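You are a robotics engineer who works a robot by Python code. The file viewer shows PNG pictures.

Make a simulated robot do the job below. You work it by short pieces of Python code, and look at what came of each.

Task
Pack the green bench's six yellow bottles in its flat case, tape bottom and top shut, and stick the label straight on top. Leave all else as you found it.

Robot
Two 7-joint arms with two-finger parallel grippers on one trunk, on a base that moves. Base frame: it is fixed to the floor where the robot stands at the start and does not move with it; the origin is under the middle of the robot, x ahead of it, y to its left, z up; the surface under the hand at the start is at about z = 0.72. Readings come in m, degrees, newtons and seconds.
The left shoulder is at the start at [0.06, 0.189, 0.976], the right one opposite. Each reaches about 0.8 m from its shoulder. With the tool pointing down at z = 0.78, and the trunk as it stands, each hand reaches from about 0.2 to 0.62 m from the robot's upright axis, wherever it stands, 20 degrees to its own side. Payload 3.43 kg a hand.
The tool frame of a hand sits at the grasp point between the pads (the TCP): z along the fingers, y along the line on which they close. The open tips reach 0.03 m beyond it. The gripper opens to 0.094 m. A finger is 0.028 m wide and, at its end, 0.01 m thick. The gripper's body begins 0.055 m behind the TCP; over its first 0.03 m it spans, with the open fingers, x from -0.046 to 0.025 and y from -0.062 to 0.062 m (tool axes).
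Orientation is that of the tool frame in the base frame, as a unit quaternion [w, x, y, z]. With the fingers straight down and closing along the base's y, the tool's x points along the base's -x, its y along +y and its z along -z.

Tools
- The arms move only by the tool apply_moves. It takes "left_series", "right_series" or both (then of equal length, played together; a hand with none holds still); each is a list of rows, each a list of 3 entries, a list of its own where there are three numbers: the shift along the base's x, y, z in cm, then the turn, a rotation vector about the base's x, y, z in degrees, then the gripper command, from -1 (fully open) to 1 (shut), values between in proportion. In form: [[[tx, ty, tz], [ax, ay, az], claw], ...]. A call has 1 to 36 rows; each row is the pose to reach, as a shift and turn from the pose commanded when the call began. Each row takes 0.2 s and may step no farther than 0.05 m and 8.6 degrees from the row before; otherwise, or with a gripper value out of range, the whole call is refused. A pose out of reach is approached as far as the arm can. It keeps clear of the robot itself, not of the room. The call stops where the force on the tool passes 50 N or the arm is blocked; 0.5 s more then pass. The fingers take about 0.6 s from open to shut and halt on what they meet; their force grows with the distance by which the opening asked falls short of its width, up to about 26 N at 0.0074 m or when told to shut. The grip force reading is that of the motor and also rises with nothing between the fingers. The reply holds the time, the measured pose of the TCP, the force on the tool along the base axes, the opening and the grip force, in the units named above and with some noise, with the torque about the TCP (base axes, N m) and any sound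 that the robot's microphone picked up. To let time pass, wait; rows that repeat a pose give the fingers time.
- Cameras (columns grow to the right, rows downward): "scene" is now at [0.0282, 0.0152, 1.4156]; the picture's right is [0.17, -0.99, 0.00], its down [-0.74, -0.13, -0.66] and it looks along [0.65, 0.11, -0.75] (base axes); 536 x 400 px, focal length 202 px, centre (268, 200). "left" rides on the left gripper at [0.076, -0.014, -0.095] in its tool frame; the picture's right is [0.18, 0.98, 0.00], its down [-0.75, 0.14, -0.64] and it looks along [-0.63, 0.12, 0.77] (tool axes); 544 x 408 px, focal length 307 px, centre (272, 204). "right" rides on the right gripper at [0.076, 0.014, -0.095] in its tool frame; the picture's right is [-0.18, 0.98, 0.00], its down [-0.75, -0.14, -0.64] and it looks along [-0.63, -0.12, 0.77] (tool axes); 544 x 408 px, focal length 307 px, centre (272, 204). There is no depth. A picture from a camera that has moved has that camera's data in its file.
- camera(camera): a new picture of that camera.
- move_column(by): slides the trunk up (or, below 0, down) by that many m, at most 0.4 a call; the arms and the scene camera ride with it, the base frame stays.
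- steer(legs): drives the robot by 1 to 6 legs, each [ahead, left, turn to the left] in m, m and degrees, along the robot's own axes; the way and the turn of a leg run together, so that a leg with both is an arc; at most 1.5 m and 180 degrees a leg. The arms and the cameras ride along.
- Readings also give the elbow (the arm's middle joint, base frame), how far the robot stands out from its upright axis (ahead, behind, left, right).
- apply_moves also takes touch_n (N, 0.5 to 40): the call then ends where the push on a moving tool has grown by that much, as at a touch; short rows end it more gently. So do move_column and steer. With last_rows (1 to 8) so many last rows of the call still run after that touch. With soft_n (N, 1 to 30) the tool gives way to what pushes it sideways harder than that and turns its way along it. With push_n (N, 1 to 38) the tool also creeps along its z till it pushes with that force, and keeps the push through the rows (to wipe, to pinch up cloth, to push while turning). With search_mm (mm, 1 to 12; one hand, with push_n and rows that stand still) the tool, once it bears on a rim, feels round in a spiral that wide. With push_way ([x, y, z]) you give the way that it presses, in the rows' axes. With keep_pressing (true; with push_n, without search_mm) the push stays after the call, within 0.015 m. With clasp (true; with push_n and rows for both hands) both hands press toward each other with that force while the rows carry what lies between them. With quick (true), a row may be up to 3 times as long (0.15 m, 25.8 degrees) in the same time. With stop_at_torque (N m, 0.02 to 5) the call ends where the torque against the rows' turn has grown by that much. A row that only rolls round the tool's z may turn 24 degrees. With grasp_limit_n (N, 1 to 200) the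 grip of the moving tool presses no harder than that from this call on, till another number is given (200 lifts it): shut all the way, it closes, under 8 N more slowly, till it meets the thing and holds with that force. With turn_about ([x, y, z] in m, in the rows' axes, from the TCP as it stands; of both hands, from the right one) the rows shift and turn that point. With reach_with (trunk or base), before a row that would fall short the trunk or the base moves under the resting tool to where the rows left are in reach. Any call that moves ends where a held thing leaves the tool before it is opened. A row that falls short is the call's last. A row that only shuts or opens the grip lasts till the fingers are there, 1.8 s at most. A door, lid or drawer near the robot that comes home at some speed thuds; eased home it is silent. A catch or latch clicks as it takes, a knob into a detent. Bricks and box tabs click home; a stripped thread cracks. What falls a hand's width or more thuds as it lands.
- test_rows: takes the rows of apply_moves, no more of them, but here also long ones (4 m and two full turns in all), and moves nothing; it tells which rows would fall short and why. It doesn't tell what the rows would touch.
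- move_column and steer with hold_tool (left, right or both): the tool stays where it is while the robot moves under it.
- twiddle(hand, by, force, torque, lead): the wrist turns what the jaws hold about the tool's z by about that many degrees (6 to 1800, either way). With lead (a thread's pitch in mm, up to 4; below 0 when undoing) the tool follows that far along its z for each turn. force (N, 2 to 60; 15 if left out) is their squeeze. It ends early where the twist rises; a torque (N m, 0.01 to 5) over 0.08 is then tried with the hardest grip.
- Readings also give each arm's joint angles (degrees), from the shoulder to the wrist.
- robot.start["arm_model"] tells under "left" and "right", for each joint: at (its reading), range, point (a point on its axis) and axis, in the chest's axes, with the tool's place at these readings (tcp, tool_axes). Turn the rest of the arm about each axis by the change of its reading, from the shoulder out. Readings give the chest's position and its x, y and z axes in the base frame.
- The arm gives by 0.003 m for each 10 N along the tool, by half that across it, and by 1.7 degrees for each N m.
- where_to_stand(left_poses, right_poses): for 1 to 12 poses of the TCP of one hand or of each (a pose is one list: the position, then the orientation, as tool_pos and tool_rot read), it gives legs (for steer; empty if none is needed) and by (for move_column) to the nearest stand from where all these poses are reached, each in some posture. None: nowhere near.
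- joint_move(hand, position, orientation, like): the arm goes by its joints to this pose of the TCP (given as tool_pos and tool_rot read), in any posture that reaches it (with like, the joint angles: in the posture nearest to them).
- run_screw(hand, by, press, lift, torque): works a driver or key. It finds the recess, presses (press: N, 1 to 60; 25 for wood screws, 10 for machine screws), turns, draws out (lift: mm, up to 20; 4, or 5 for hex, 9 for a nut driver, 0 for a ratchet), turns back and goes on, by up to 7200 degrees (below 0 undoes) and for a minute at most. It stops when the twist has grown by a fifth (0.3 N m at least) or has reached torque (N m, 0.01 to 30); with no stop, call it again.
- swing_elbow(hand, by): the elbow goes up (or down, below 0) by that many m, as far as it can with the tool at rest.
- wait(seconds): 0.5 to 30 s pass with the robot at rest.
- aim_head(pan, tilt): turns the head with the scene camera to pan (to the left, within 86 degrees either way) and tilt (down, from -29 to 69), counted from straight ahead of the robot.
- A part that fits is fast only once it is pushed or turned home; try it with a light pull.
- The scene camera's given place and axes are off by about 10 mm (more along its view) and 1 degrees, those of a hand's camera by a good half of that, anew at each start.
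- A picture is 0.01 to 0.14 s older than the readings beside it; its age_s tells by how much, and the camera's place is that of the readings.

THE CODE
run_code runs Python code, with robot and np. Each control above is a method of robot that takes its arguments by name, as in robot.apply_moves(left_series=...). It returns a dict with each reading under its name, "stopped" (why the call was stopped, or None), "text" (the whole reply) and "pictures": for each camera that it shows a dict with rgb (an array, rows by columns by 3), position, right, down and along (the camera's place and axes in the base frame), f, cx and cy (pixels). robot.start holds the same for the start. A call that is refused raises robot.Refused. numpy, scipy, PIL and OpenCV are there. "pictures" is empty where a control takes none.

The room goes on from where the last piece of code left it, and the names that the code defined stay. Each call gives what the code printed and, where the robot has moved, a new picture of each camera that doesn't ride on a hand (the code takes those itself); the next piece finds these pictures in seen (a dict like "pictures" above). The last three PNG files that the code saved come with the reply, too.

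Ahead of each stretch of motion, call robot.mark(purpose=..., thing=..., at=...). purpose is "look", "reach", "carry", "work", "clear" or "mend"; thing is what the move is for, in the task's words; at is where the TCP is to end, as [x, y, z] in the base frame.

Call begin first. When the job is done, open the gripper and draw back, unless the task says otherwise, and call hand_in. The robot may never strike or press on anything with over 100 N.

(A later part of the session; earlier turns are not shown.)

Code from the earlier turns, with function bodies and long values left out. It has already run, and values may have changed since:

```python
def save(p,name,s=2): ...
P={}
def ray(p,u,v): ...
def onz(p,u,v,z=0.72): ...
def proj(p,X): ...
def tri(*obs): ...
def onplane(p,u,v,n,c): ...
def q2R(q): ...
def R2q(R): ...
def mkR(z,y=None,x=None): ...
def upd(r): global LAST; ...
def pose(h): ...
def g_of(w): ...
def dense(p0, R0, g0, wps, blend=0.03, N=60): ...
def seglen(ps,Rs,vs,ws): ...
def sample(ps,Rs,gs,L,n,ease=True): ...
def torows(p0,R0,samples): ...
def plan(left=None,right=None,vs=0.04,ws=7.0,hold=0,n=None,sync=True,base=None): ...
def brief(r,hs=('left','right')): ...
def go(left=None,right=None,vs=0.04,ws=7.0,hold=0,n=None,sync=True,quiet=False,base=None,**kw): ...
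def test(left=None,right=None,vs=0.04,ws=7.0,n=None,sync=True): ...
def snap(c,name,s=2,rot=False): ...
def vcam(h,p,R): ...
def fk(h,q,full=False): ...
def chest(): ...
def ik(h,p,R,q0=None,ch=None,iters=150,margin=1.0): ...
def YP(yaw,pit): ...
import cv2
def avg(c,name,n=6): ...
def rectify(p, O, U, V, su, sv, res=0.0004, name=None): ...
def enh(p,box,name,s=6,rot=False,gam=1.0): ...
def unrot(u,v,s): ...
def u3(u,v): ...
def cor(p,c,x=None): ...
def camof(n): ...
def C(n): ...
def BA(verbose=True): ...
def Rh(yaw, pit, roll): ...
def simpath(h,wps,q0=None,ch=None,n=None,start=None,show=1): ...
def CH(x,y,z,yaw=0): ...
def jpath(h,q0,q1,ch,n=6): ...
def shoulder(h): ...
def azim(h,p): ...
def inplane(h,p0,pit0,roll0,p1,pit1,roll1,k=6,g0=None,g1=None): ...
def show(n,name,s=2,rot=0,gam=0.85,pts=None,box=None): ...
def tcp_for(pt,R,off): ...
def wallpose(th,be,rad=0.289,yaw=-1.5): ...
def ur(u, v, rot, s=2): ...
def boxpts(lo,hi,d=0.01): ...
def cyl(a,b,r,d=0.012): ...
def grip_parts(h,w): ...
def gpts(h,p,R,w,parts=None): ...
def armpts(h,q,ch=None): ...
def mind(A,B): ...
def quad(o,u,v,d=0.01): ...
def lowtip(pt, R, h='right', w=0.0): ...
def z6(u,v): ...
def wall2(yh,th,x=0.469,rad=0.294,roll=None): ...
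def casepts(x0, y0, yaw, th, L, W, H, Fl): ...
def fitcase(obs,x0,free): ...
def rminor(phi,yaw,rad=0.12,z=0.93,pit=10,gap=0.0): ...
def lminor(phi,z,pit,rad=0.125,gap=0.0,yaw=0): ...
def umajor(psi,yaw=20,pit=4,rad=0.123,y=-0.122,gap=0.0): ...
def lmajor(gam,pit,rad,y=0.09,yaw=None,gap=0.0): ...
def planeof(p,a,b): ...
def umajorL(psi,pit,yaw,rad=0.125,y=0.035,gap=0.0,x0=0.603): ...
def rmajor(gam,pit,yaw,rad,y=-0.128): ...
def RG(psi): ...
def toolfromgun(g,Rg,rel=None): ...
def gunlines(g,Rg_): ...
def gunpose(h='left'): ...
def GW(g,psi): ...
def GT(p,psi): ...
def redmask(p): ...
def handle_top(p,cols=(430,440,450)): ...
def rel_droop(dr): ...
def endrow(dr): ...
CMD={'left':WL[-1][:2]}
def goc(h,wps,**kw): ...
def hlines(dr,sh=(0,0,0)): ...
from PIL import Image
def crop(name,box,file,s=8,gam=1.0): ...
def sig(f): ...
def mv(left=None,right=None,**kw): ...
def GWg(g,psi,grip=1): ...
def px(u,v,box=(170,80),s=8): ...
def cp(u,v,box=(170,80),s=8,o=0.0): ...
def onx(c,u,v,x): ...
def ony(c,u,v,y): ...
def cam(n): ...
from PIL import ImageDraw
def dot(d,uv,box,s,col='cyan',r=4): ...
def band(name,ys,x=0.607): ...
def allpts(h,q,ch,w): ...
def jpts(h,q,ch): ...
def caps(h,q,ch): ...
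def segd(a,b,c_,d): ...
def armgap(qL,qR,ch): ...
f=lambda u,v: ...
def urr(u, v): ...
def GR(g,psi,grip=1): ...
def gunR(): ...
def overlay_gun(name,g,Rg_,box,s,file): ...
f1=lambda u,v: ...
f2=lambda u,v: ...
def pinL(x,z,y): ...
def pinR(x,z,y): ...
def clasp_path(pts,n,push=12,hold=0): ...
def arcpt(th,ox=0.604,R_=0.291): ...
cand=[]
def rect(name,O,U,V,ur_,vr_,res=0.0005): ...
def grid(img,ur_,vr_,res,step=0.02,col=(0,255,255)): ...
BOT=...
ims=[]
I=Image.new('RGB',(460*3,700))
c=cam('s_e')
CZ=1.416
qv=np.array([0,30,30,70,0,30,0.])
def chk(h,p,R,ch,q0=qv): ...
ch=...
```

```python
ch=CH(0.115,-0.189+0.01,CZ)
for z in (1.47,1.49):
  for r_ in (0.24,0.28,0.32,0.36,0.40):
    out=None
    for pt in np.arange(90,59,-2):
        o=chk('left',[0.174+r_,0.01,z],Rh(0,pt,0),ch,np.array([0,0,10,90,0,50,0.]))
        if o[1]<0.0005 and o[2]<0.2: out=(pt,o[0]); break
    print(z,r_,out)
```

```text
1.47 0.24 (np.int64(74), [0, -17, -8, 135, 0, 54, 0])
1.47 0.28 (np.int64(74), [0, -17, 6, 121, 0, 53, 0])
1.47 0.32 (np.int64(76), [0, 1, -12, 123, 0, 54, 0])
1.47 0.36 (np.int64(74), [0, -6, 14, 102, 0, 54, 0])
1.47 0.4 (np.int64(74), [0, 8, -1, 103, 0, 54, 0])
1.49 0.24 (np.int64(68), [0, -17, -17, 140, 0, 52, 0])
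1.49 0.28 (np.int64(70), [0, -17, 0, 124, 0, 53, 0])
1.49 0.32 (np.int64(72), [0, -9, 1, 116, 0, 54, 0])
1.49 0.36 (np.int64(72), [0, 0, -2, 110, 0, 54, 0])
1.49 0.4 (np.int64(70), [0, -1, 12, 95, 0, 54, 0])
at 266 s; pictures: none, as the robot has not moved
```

```python
robot.mark(purpose='reach',thing='top flaps of the case',at=[0.61,0.217,1.205])
r=robot.move_column(by=0.345); upd(r); CMD.clear()
r=robot.aim_head(pan=0,tilt=62); upd(r); brief(r); print(r['trunk travel left (down, up)'])
avg('scene','s_f',8); show('s_f','a.png')
def inpl(h,p,pit,roll=0):
    sh=shoulder(h); az=np.degrees(np.arctan2(p[1]-sh[1],p[0]-sh[0])); return Rh(az,pit,roll)
def trans(h,p0,p1,pit0,pit1,k=5,g=-1):
    return [(np.array(p0)+(np.array(p1)-np.array(p0))*s, inpl(h,np.array(p0)+(np.array(p1)-np.array(p0))*s,pit0+(pit1-pit0)*s),g) for s in np.linspace(0,1,k)]
print(shoulder('left'),shoulder('right'))
wl=trans('left',[0.59,0.26,1.305],[0.61,0.217,1.255],28,85); wr=trans('right',[0.59,-0.24,1.305],[0.61,-0.196,1.255],28,85)
simpath('left',wl,show=2); test(left=wl,right=wr)
```

```text
t 271.8 stopped: None
left pos [0.5706 0.2782 1.3044] z [ 0.882 -0.356 -0.309] y [ 0.374  0.927 -0.   ] F [-0.7, 0.2, -0.2] T [0.0, 0.05, -0.02] w 0.094 gf 0.0 q [37.3, 9.9, 47.0, 110.9, -63.4, -66.2, 11.5]
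right pos [ 0.5705 -0.2568  1.3035] z [ 0.88   0.36  -0.311] y [-0.38   0.925 -0.001] F [-0.4, 0.7, 0.3] T [-0.02, -0.01, 0.03] w 0.0941 gf 0.1 q [33.0, 9.1, 47.0, 113.9, -58.3, -66.6, 8.8]
  | robot x, y, heading: [0.1132, -0.0039, 0.2]
  | chest position: [0.1145, -0.0008, 1.4114]
[-0.986, 0.004]
[0.1738 0.1879 1.4113] [ 0.1736 -0.1898  1.4114]
0 [0.574 0.274 1.306] [ 33.   6.  48. 114. -52. -63.  10.] err 0.000 0.0 dq 11
2 [0.582 0.267 1.305] [ 21.   1.  49. 118. -27. -55.   7.] err 0.000 0.0 dq 13
4 [0.591 0.259 1.304] [ 10.  -1.  47. 118.  -0. -44.   0.] err 0.000 0.0 dq 12
6 [0.595 0.248 1.292] [  8.   2.  40. 115.   0. -23.  -0.] err 0.000 0.0 dq 11
8 [0.6   0.238 1.279] [  7.   7.  33. 109.   0.  -2.  -0.] err 0.000 0.0 dq 10
10 [0.605 0.227 1.267] [  5.  16.  28. 100.  -0.  18.   0.] err 0.000 0.0 dq 10
12 [0.61  0.217 1.255] [ 4. 26. 22. 89. -0. 38. -0.] err 0.000 0.0 dq 10
13 rows: every row is in reach
at 272 s; pictures: scene, a.png
```

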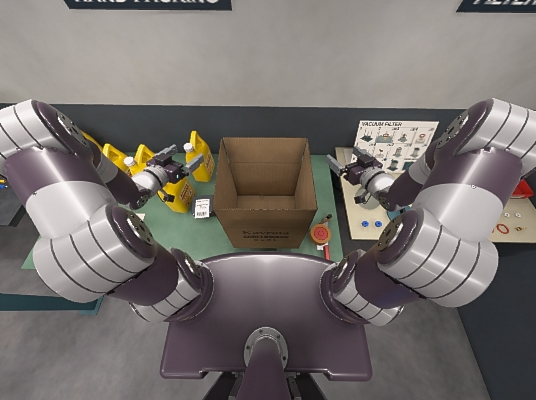

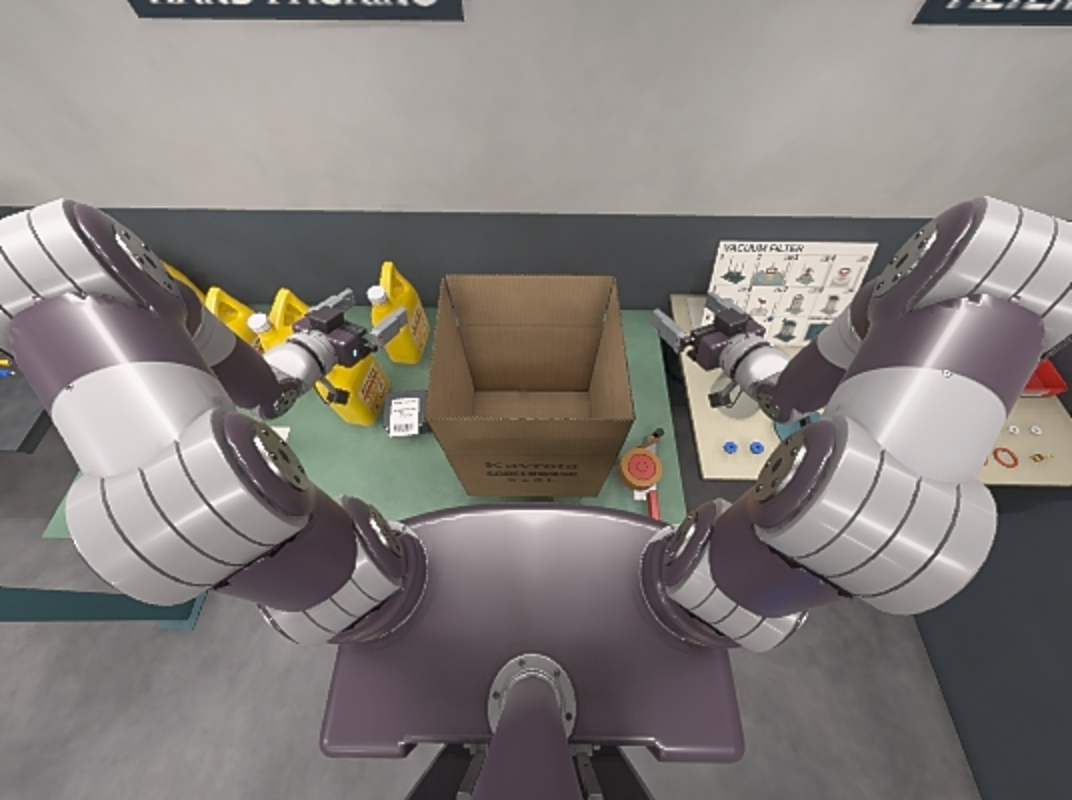

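```python
c=cam('s_f')
print('chest front',onz(c,266,253,1.32),'rear',onz(c,200,372,1.32))
print([onz(c,u/2,v/2,1.206).round(3) for u,v in ((426,418),(634,419),(443,275),(615,277))])
print('crease far',onx(c,461/2,325/2,0.757),onx(c,600/2,325/2,0.757),'floor far',onx(c,475/2,390/2,0.757),onx(c,588/2,391/2,0.757))
r=mv(left=wl,right=wr)
avg('left','l_f',2); show('l_f','a.png',rot=180); avg('right','r_f',2); show('r_f','b.png',rot=180)
```

```text
chest front [0.2523 0.0027 1.32  ] rear [0.0214 0.1273 1.32  ]
[array([0.426, 0.186, 1.206]), array([ 0.428, -0.166,  1.206]), array([0.756, 0.196, 1.206]), array([ 0.754, -0.161,  1.206])]
crease far [0.757  0.1855 1.0415] [ 0.757  -0.1525  1.0458] floor far [0.757  0.1938 0.7216] [ 0.757  -0.1601  0.7215]
t 275.5 stopped: None
left pos [0.6093 0.2151 1.2539] z [ 0.088  0.007 -0.996] y [-0.066  0.998  0.001] F [-0.3, 0.9, -1.1] T [0.0, -0.03, -0.01] w 0.094 gf 0.0 q [3.7, 24.5, 25.4, 87.9, -0.1, 37.1, 0.3]
right pos [ 0.6115 -0.198   1.2547] z [ 0.09  -0.009 -0.996] y [ 0.018  1.    -0.007] F [-0.4, 0.1, -0.1] T [-0.03, -0.01, 0.01] w 0.0941 gf 0.1 q [0.7, 27.9, 18.6, 92.6, -0.4, 35.6, 0.5]
  | left joints allow a turn about the tool's z of: [170.0, -170.0]
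  | right joints allow a turn about the tool's z of: [170.0, -170.0]
  | robot x, y, heading: [0.1132, -0.0039, 0.2]
  | chest position: [0.1159, -0.0017, 1.418]
at 276 s; pictures: scene, a.png, b.png
```

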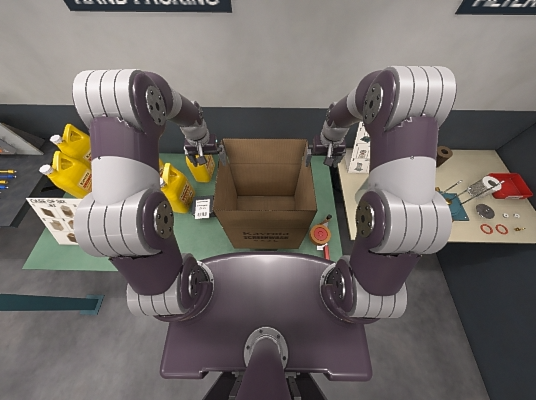

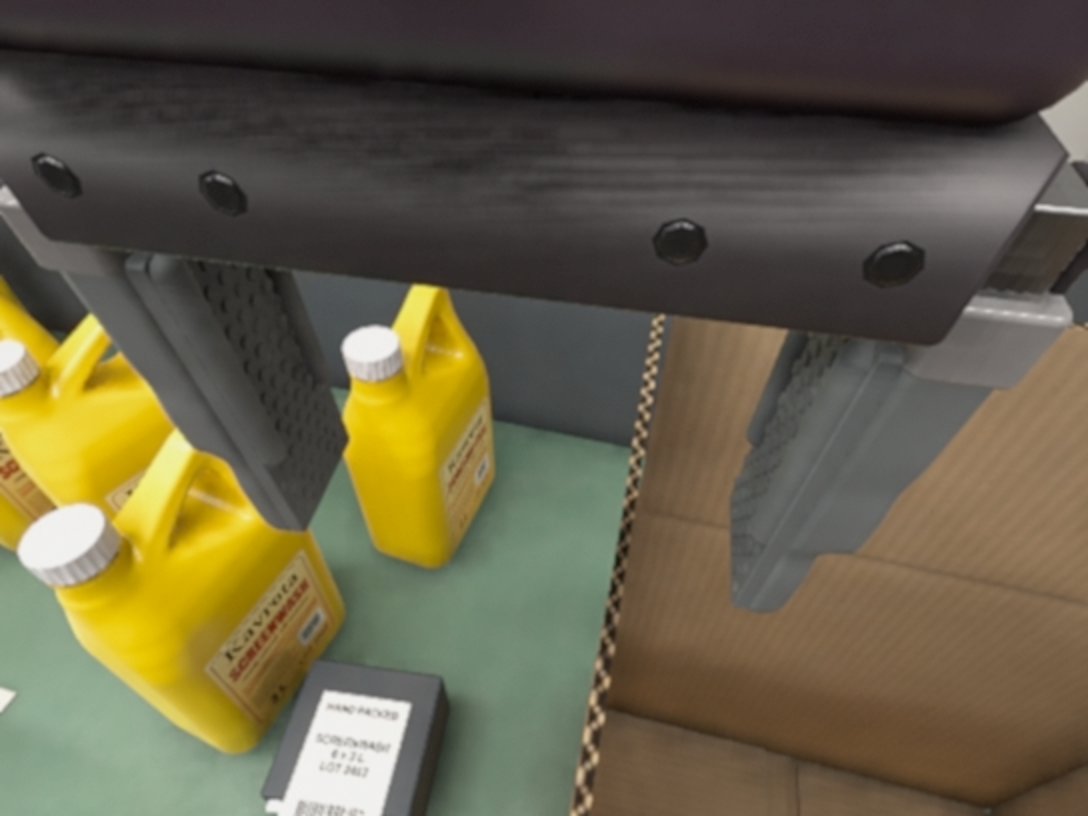

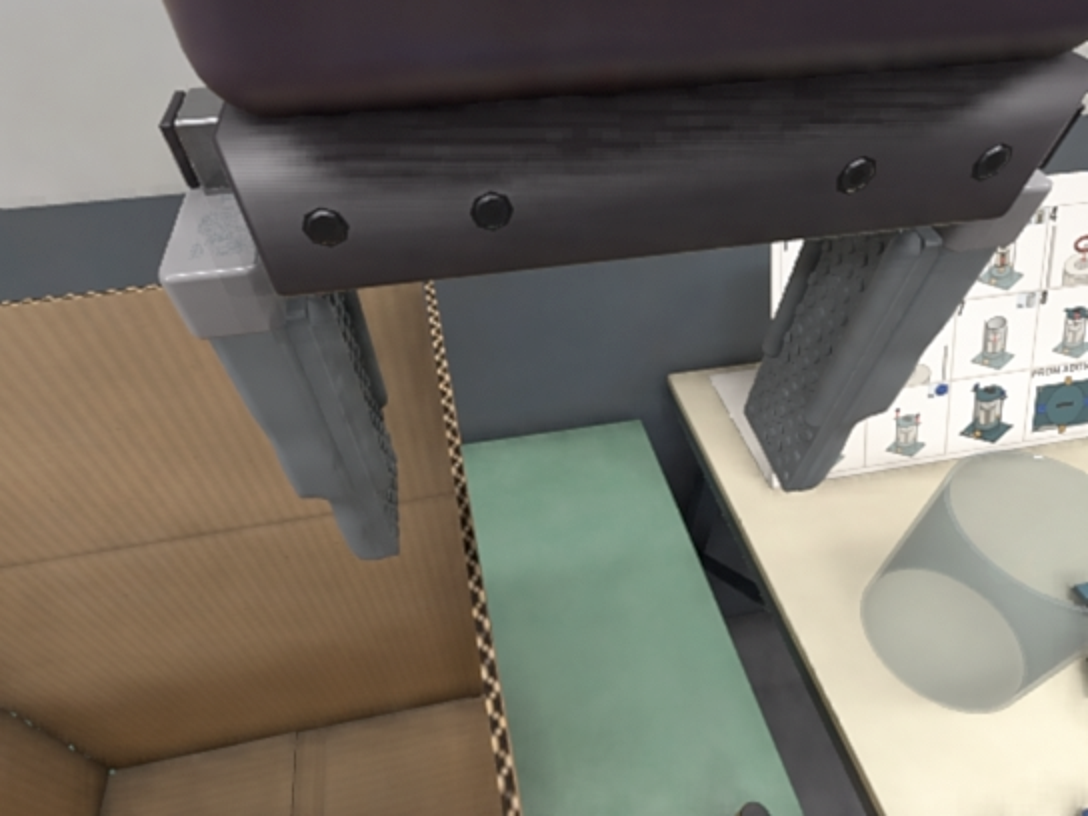

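```python
cl=cam('l_f'); cr=cam('r_f')
print('left flap',[onz(cl,*ur(u,v,180),1.206).round(4) for u,v in ((658,318),(622,550),(584,810))])
print('right flap',[onz(cr,*ur(u,v,180),1.206).round(4) for u,v in ((430,285),(470,545),(510,810))])
crop('l_f',(340,20,544,290),'a.png',4,0.9); I=Image.open('a.png').rotate(180); I.save('a.png')
print('A cap',tri((cl,*ur(62,538,180)),(cam('s_c'),*f1(677,345))),'B cap',tri((cl,*ur(371,344,180)),(cam('s_c'),*f1(926,216))))
```

```text
left flap [array([0.7195, 0.1926, 1.206 ]), array([0.6192, 0.1901, 1.206 ]), array([0.5613, 0.1882, 1.206 ])]
right flap [array([ 0.7385, -0.1621,  1.206 ]), array([ 0.6121, -0.1649,  1.206 ]), array([ 0.5501, -0.1662,  1.206 ])]
A cap (array([0.6607, 0.5199, 1.0219]), [array([1.9, 1. ]), array([0.5, 0.4])]) B cap (array([0.8739, 0.4188, 1.0245]), [array([1.3, 0.6]), array([0.5, 0.2])])
at 276 s; pictures: a.png
```

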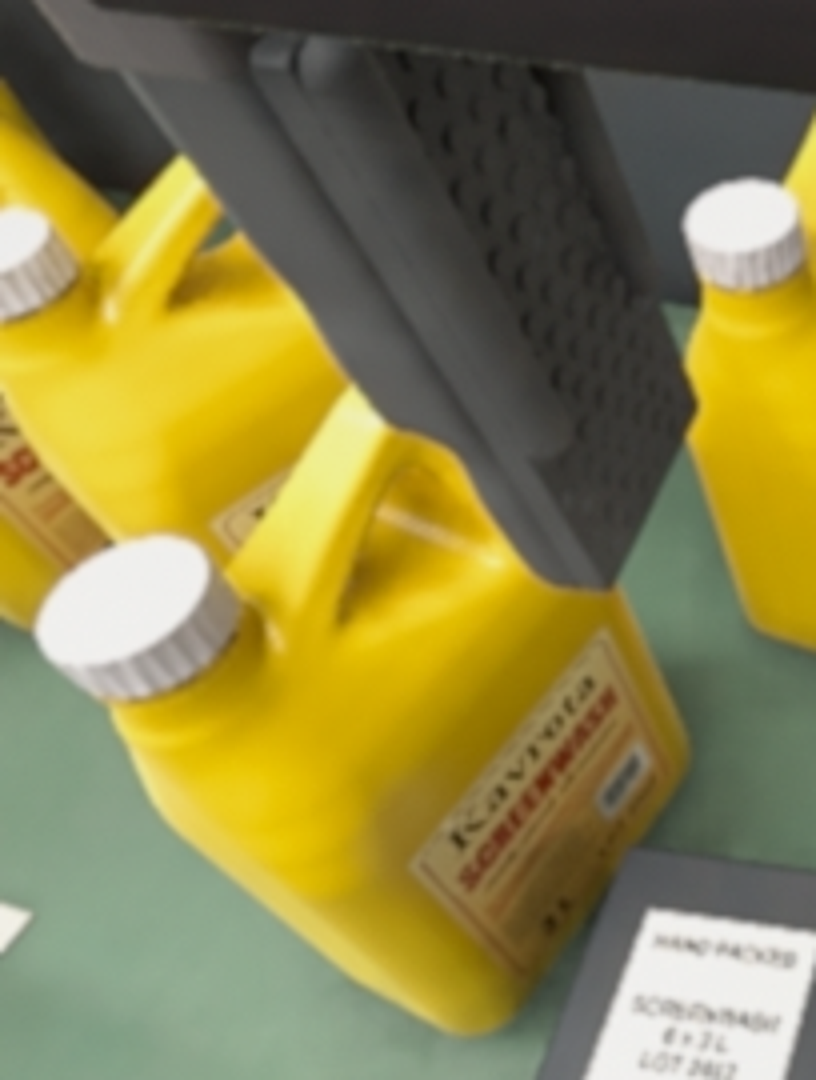

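```python
RVL=Rh(4,85,0); RVR=Rh(0,85,0)
def lf(th,d=0.128):
    a=np.radians(th); off=0.047+0.008*np.clip((th-70)/40,0,1)
    return (np.array([0.61,0.188+d*np.sin(a)-0.002*np.cos(a)+off,1.044+d*np.cos(a)+0.03]),RVL,-1)
def rf_(th,d=0.128):
    a=np.radians(th); return (np.array([0.61,-0.163-d*np.sin(a)-0.047,1.044+d*np.cos(a)+0.03]),RVR,-1)
robot.mark(purpose='work',thing='left top flap',at=list(lf(140)[0]))
wl=[(np.array([0.61,0.222,1.207]),RVL,-1),lf(8),lf(24),lf(40)]
wr=[(np.array([0.61,-0.198,1.207]),RVR,-1),rf_(8),rf_(22),rf_(36)]
r=mv(left=wl,right=wr,vs=0.025)
r=mv(left=[lf(t) for t in range(55,146,15)],vs=0.03)
avg('scene','s_g',2); crop('s_g',(150,110,370,270),'a.png',5,0.85)
```

```text
t 277.6 stopped: None
left pos [0.6084 0.3142 1.1738] z [ 0.084  0.001 -0.996] y [-0.068  0.998 -0.005] F [-1.1, -4.1, 2.7] T [-0.23, 0.05, 0.04] w 0.094 gf 0.0 q [17.2, 36.7, 28.0, 80.8, 3.1, 29.8, -15.9]
right pos [ 0.6118 -0.2871  1.178 ] z [ 0.09   0.006 -0.996] y [0.004 1.    0.006] F [0.4, 3.9, 2.5] T [0.22, 0.04, -0.03] w 0.0941 gf 0.1 q [13.1, 38.2, 22.0, 87.0, 3.1, 27.9, -15.6]
  | left joints allow a turn about the tool's z of: [150.0, -180.0]
  | right joints allow a turn about the tool's z of: [180.0, -150.0]
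  | robot x, y, heading: [0.1132, -0.0039, 0.2]
  | chest position: [0.1154, -0.0016, 1.418]
t 279.6 stopped: None
left pos [0.6098 0.3172 0.9696] z [ 0.086  0.003 -0.996] y [-0.068  0.998 -0.003] F [0.8, 0.5, 2.6] T [-0.16, 0.0, 0.03] w 0.0939 gf 0.1 q [17.3, 70.5, 28.5, 58.5, 4.4, 17.7, -17.5]
  | left joints allow a turn about the tool's z of: [150.0, -190.0]
  | robot x, y, heading: [0.1132, -0.0038, 0.2]
  | chest position: [0.1162, -0.0004, 1.4172]
at 280 s; pictures: scene, a.png
```

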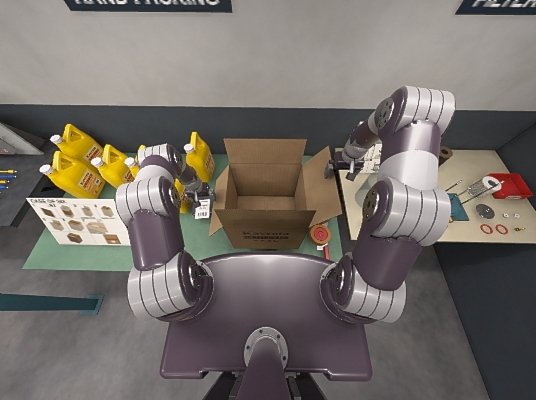

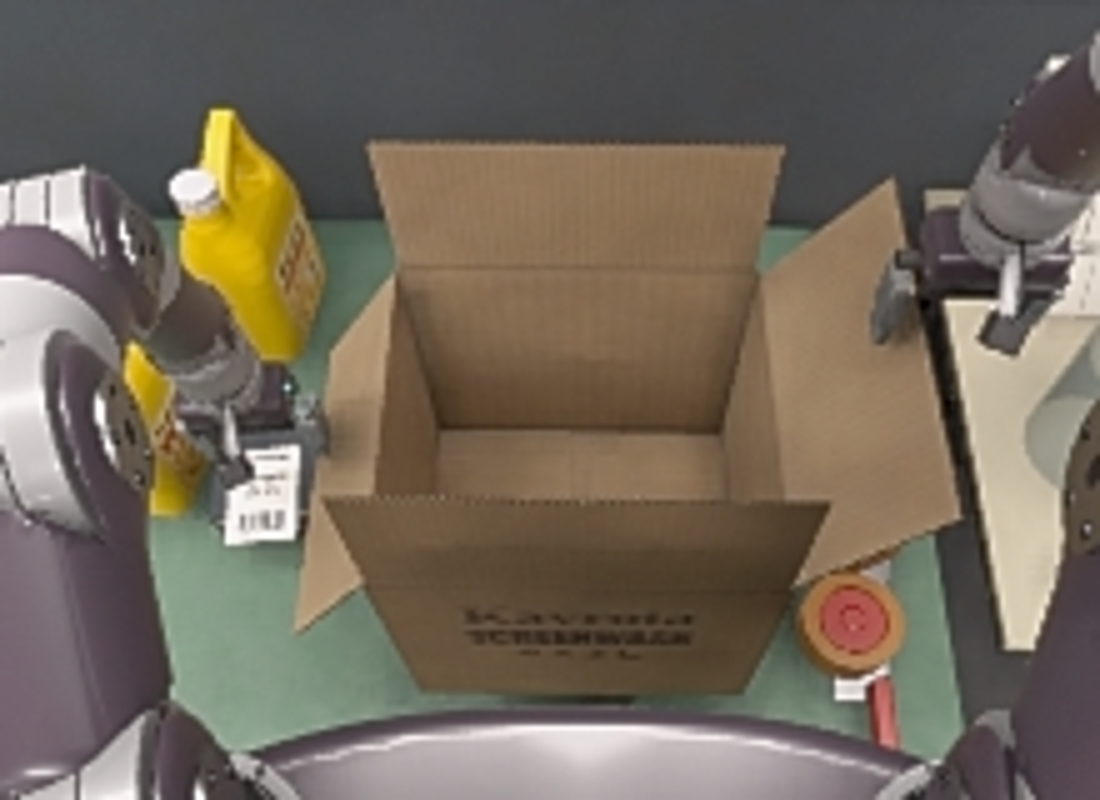

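```python
robot.mark(purpose='clear',thing='left top flap',at=[0.60,0.335,1.16])
wl=[lf(120,0.125),lf(95,0.12),lf(70,0.118),(np.array([0.60,0.335,1.16]),Rh(-4,85,0),g_of(0.07))]
wr=[rf_(22),rf_(8),(np.array([0.60,-0.215,1.27]),RVR,-1),(np.array([0.54,-0.25,1.30]),RVR,-1)]
r=mv(left=wl,right=wr,vs=0.035,quiet=True)
avg('scene','s_g',4); crop('s_g',(150,110,370,270),'a.png',5,0.85)
robot.mark(purpose='reach',thing='yellow bottle',at=[0.71,0.516,0.995])
r=robot.steer(legs=[[0.085,0.185,0]]); upd(r); CMD.clear(); brief(r)
avg('scene','s_h',6); show('s_h','b.png'); avg('left','l_h',4); show('l_h','c.png',rot=180)
```

```text
t 283.9 stopped: None
left pos [0.6869 0.5183 1.1581] z [ 0.09  -0.007 -0.996] y [ 0.074  0.997 -0.001] F [-0.1, 0.9, -0.4] T [0.02, 0.01, -0.02] w 0.0699 gf 0.0 q [20.0, 37.6, 29.6, 80.0, 4.6, 28.1, -28.2]
right pos [ 0.6273 -0.0657  1.3011] z [ 0.088 -0.008 -0.996] y [ 0.002  1.    -0.008] F [0.3, -0.3, -0.4] T [0.03, -0.01, -0.02] w 0.0941 gf 0.0 q [9.8, 12.1, 20.7, 106.2, 1.2, 35.9, -10.8]
  | robot x, y, heading: [0.1953, 0.1806, 0.2]
  | chest position: [0.2025, 0.1832, 1.4171]
at 284 s; pictures: scene, a.png, b.png, c.png
```

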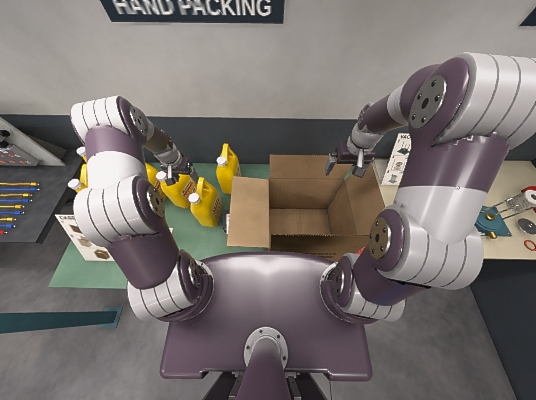

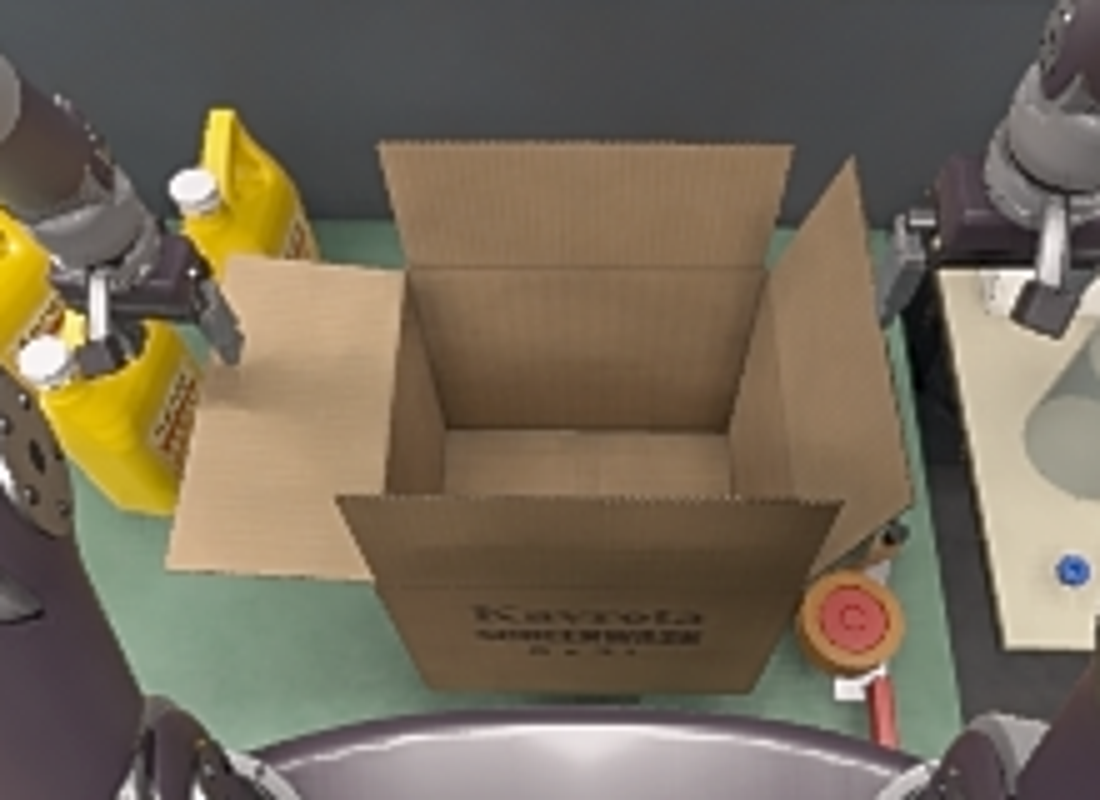

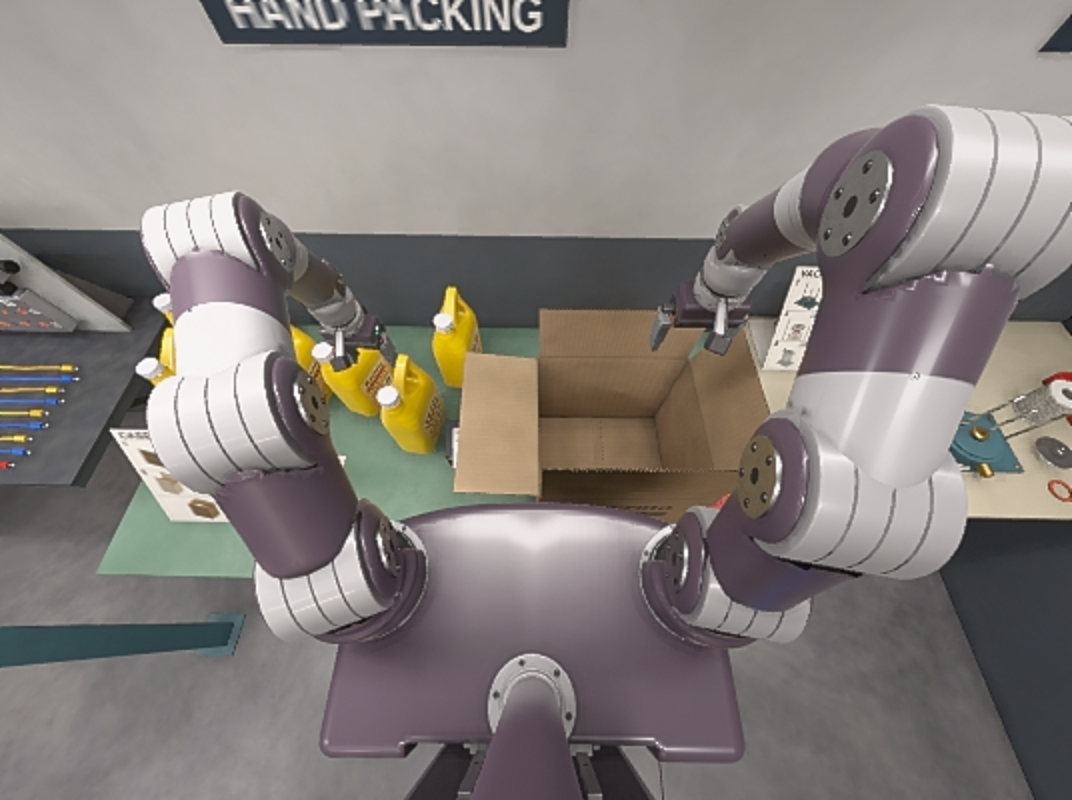

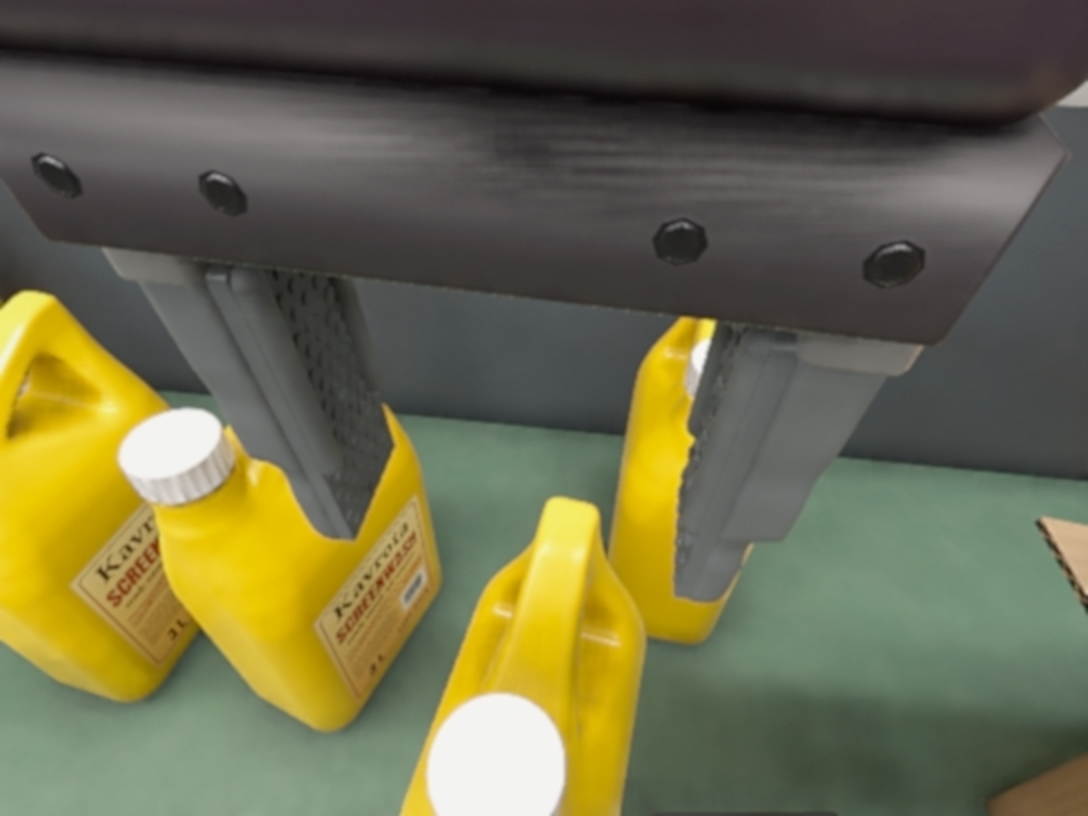

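```python
ch_=cam('l_h'); cl=cam('l_f')
capA=tri((ch_,*ur(496,762,180)),(cl,*ur(62,538,180))); print('cap',capA)
zc=capA[0][2]
print('cap dia',np.linalg.norm(onz(ch_,*ur(427,762,180),zc)-onz(ch_,*ur(565,762,180),zc)))
a=onz(ch_,*ur(548,505,180),1.016); b=onz(ch_,*ur(598,509,180),1.016); print('apex',a,b,np.linalg.norm(a-b))
ap=(a+b)/2; yawA=np.degrees(np.arctan2(ap[1]-capA[0][1],ap[0]-capA[0][0])); print(yawA,np.linalg.norm((ap-capA[0])[:2]))
U=np.array([np.cos(np.radians(yawA)),np.sin(np.radians(yawA)),0]); Vv=np.array([-U[1],U[0],0])
O=np.array([capA[0][0],capA[0][1],0.7203])
ims=[]
for nm,off in (('l_f',-0.011),('l_f',-0.052),('s_g3',-0.052)):
    ims.append(grid(rect(nm,O+off*Vv,U,[0,0,1],(-0.06,0.17),(-0.02,0.33)),(-0.06,0.17),(-0.02,0.33),0.0005,col=(0,0,255)))
I=Image.new('RGB',(460*3,700))
for i,J in enumerate(ims): I.paste(J,(460*i,0))
I.save('a.png')
ims=[]
for z in (0.258,0.19):
    ims.append(grid(rect('l_h',O+[0,0,z],-Vv,U,(-0.08,0.08),(-0.04,0.16),0.00025),(-0.08,0.08),(-0.04,0.16),0.00025,0.01,col=(0,0,255)))
I=Image.new('RGB',(640*2,800))
for i,J in enumerate(ims): I.paste(J,(640*i,0))
I.save('b.png')
```

```text
cap (array([0.6653, 0.5245, 1.0143]), [array([ 0.8, -3.3]), array([-1.2,  1.4])])
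cap dia 0.046593950321069395
apex [0.7735 0.5174 1.016 ] [0.774  0.4945 1.016 ] 0.022843673127133705
-9.695867448483678 0.11006253068162042
at 284 s; pictures: a.png, b.png
```

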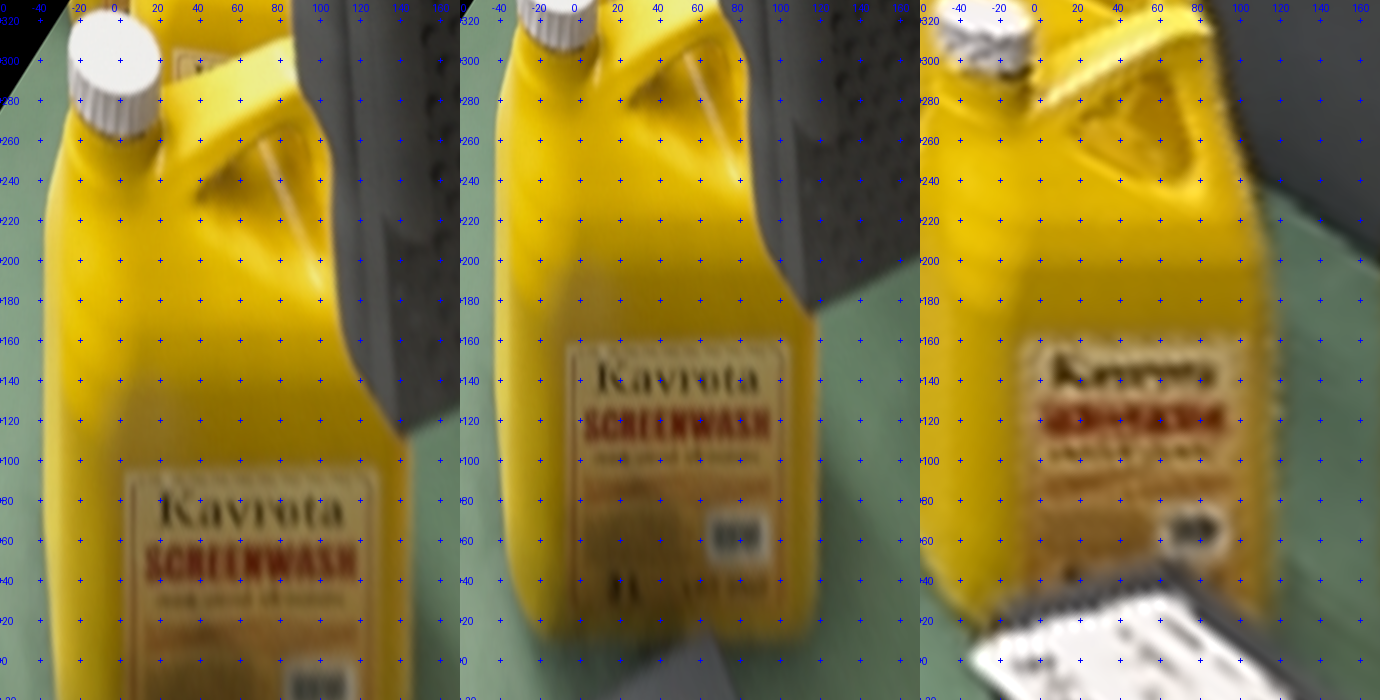

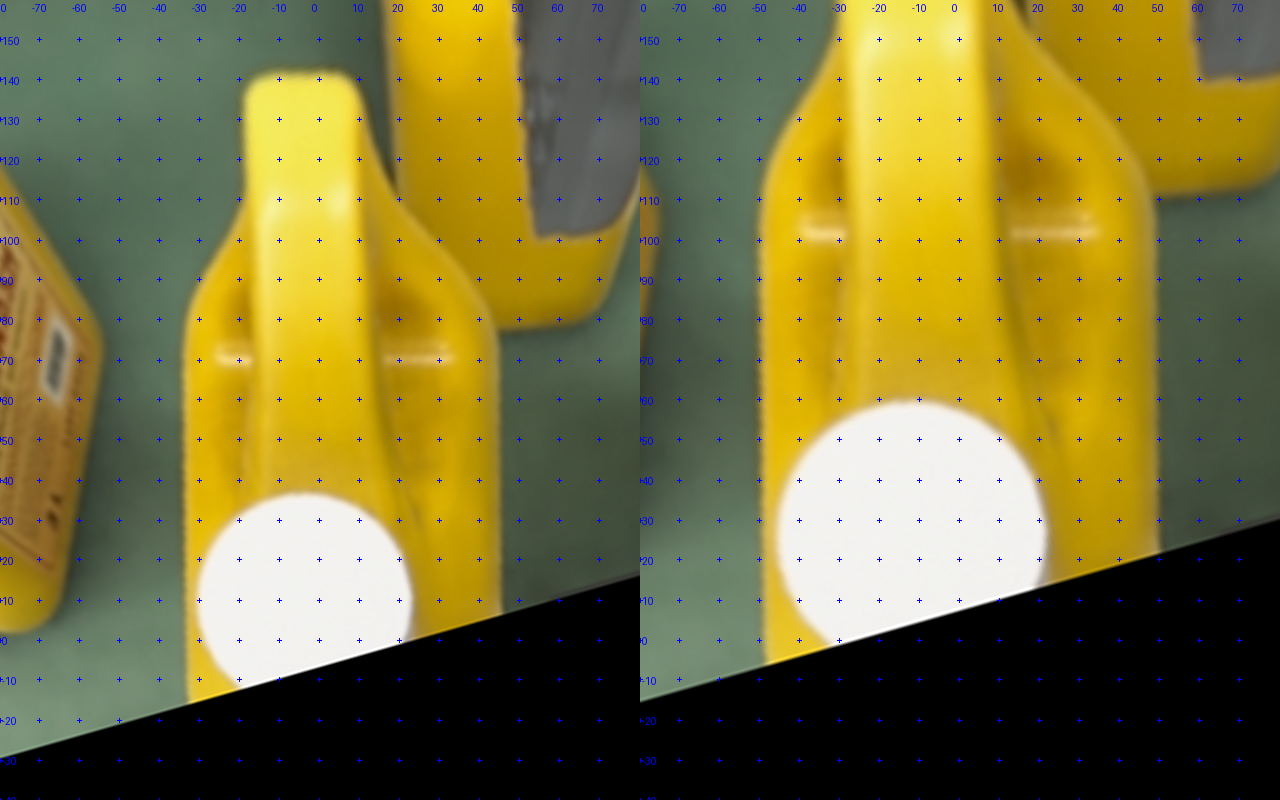

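```python
PIT=85
def grasp_pose(cap,yaw,u=0.052,zt=0.241):
    U=np.array([np.cos(np.radians(yaw)),np.sin(np.radians(yaw)),0]); R=Rh(yaw,PIT,0)
    tip=np.array([cap[0],cap[1],0.7203+zt])+u*U
    return tip-R.apply([0,0,0.03]),R
pG,RGb=grasp_pose(capA[0],-9.7); print(pG)
g5=g_of(0.052)
robot.mark(purpose='reach',thing='yellow bottle',at=list(pG))
r=mv(left=[(pG+[0,0,0.07],RGb,g5),(pG+[0,0,0.012],RGb,g5)],quiet=True)
avg('left','l_i',2); show('l_i','a.png',rot=180)
r=mv(left=[(pG,RGb,g5)],vs=0.012,touch_n=4)
```

```text
[0.7139 0.5162 0.9912]
t 286.1 stopped: stopped in row 1 (left hand): the force on the tool changed by as much as was asked; the commanded pose now lies on the row's line, as far along as the tool got
left pos [0.7137 0.5164 0.9988] z [ 0.088 -0.004 -0.996] y [0.171 0.985 0.012] F [0.8, 3.0, -0.5] T [0.04, -0.04, -0.06] w 0.0523 gf 0.9 q [18.7, 67.9, 26.9, 57.5, 4.9, 23.0, -33.0]
  | left joints allow a turn about the tool's z of: [140.0, -200.0]
  | robot x, y, heading: [0.1952, 0.1805, 0.1]
  | chest position: [0.2021, 0.1817, 1.4163]
  | stopped in row 1 (left hand): the force on the tool changed by as much as was asked; the commanded pose now lies on the row's line, as far along as the tool got
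at 286 s; pictures: scene, a.png
```

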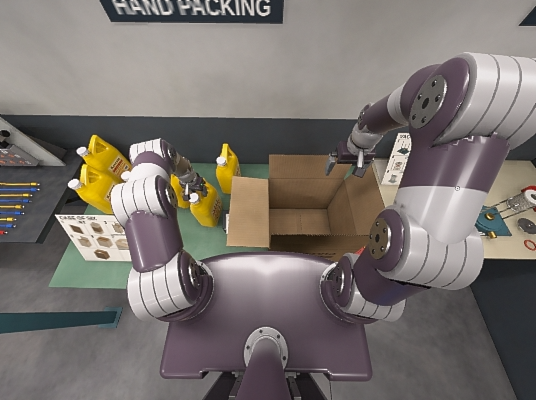

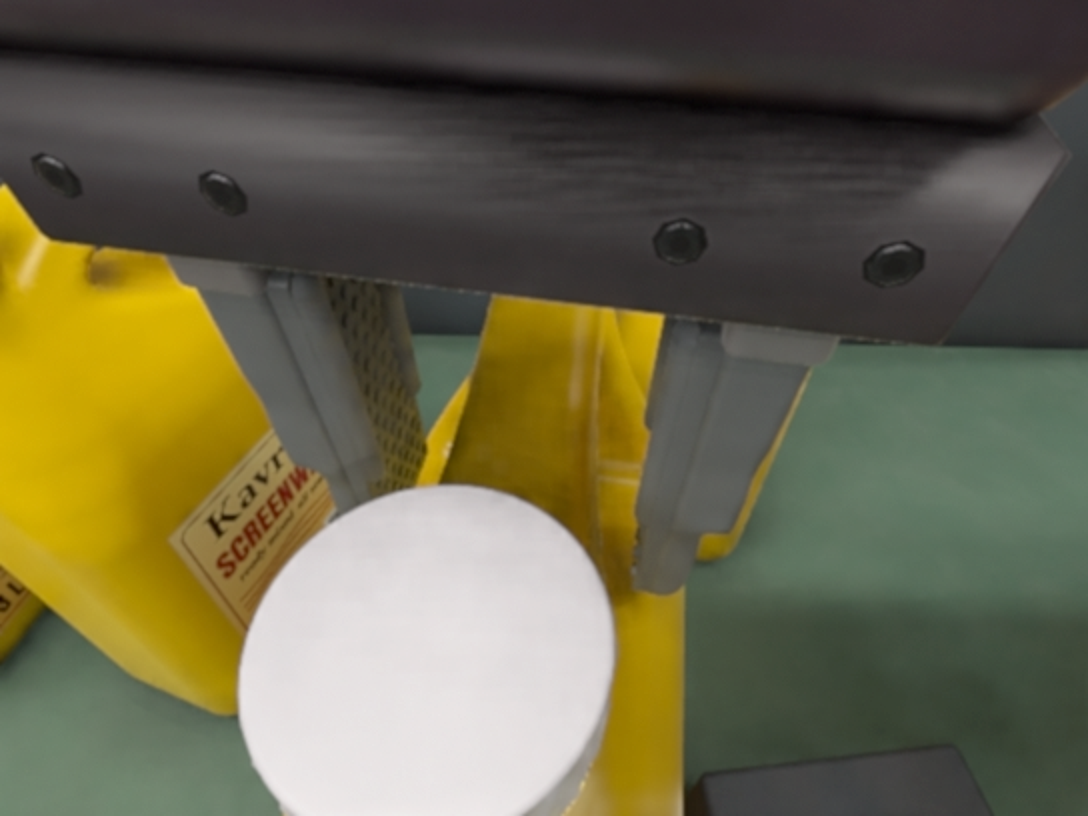

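```python
avg('left','l_j',3); ci=cam('l_i'); cj=cam('l_j')
print('cap from l_i',[onz(ci,*ur(u,v,180),1.016).round(4) for u,v in ((240,690),(615,640),(440,486))])
ims=[]
for nm in ('l_i','l_j'):
    ims.append(grid(rect(nm,O+[0,0,0.272],-Vv,U,(-0.06,0.06),(-0.02,0.12),0.0002),(-0.06,0.06),(-0.02,0.12),0.0002,0.01,col=(0,0,255)))
I=Image.new('RGB',(600*2,700))
for i,J in enumerate(ims): I.paste(J,(600*i,0))
I.save('a.png')
avg('scene','s_j',8); crop('s_j',(170,160,240,240),'b.png',12,0.8)
p,R=pose('left')
for s_ in (1,-1):
    q=p+R.apply([0,s_*0.026,0.03]); print(((q-O)@U).round(4),((q-O)@Vv).round(4),(q-O)[2].round(4))
```

```text
cap from l_i [array([0.6583, 0.5467, 1.016 ]), array([0.6653, 0.5006, 1.016 ]), array([0.6897, 0.5265, 1.016 ])]
0.0518 0.0265 0.2489
0.0517 -0.0255 0.2483
at 286 s; pictures: a.png, b.png
```

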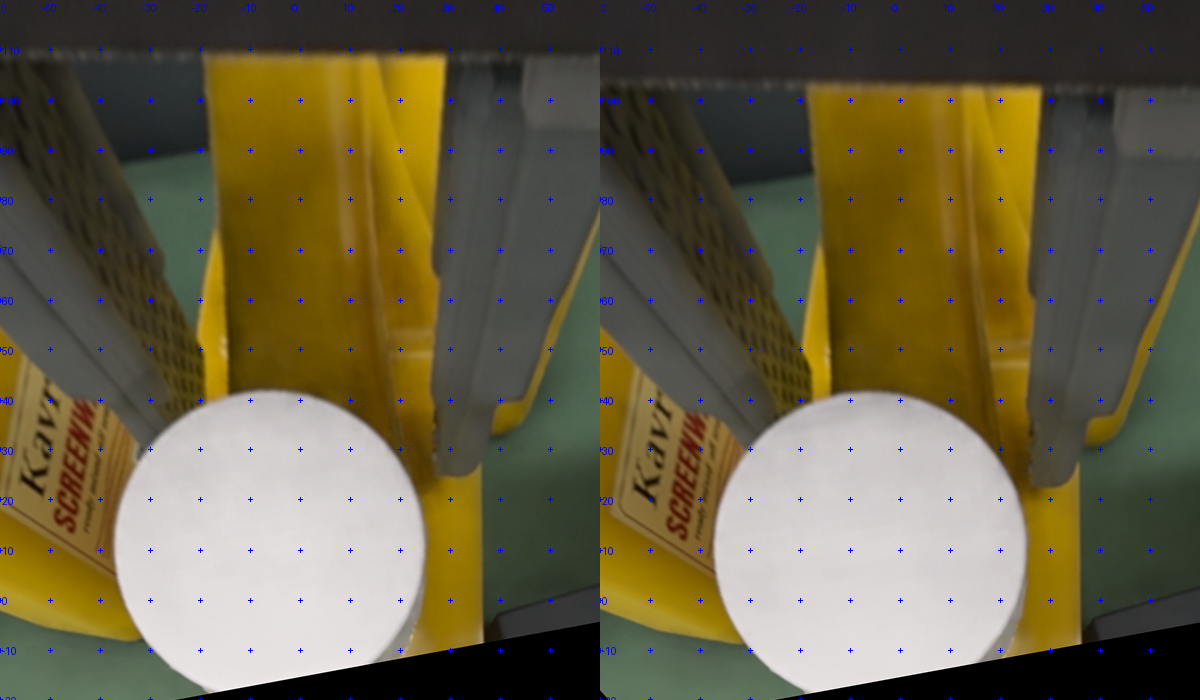

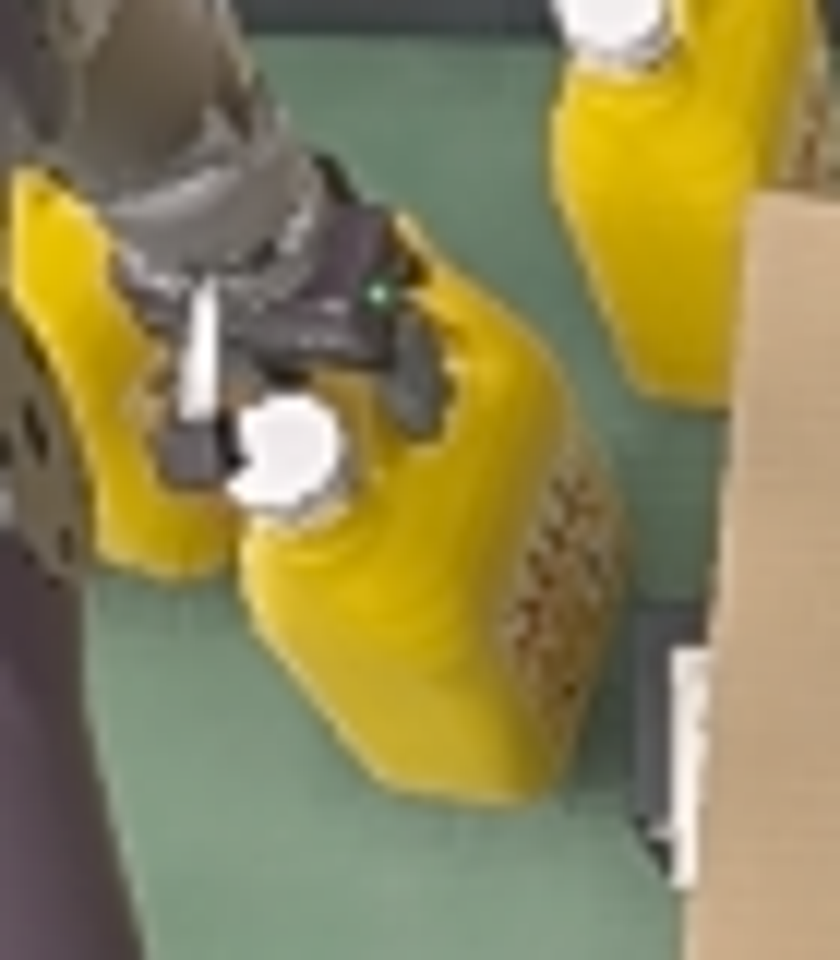

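```python
r=robot.wait(seconds=0.6); upd(r); print(r['text'])
ims=[]
B0=np.array([0.882,0.424,0.7203]); 
for nm in ('l_h','l_f'):
    print(nm,cam(nm)['position'])
Uc=np.array([np.cos(np.radians(-7)),np.sin(np.radians(-7)),0]); Vc=np.array([-Uc[1],Uc[0],0])
show('l_a','b.png',rot=180); show('l41','c.png',rot=180)
```

```text
t: 286.7
left_tool_pos: [0.7136, 0.5164, 0.999]
left_tool_rot: [0.045, 0.087, 0.995, -0.003]
left_ft_force: [0.4, 3.7, 0.5]
left_mean force: [1.37, 2.45, 0.11]
left_wrist_torque: [0.12, -0.01, -0.02]
left_gripper_width: 0.0525
left_gripper_force: 1.8
left_joint angles: [18.8, 67.9, 27.0, 57.5, 5.9, 23.1, -34.0]
left_elbow: [0.5449, 0.4683, 1.4276]
right_tool_pos: [0.6263, -0.0678, 1.3016]
right_tool_rot: [0.045, 0.0, 0.999, -0.003]
right_ft_force: [-0.2, -0.5, 0.8]
right_mean force: [0.3, -0.36, -0.14]
right_wrist_torque: [0.03, -0.01, 0.0]
right_gripper_width: 0.0941
right_gripper_force: 0.1
right_joint angles: [9.8, 12.1, 20.7, 106.3, 1.2, 35.8, -10.8]
right_elbow: [0.4053, -0.0323, 1.6865]
trunk travel left (down, up): [-0.99, 0.0]
robot x, y, heading: [0.1952, 0.1805, 0.1]
stands out: [0.557, 0.258, 0.388, 0.31]
chest position: [0.2017, 0.1826, 1.4173]
chest axes: [[1.0, -0.001, -0.0022], [0.001, 1.0, -0.0009], [0.0022, 0.0009, 1.0]]
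head pan, tilt: [0.1, 62.1]
l_h [0.6073 0.5057 1.2458]
l_f [0.5321 0.1906 1.3423]
at 287 s; pictures: scene, b.png, c.png
```

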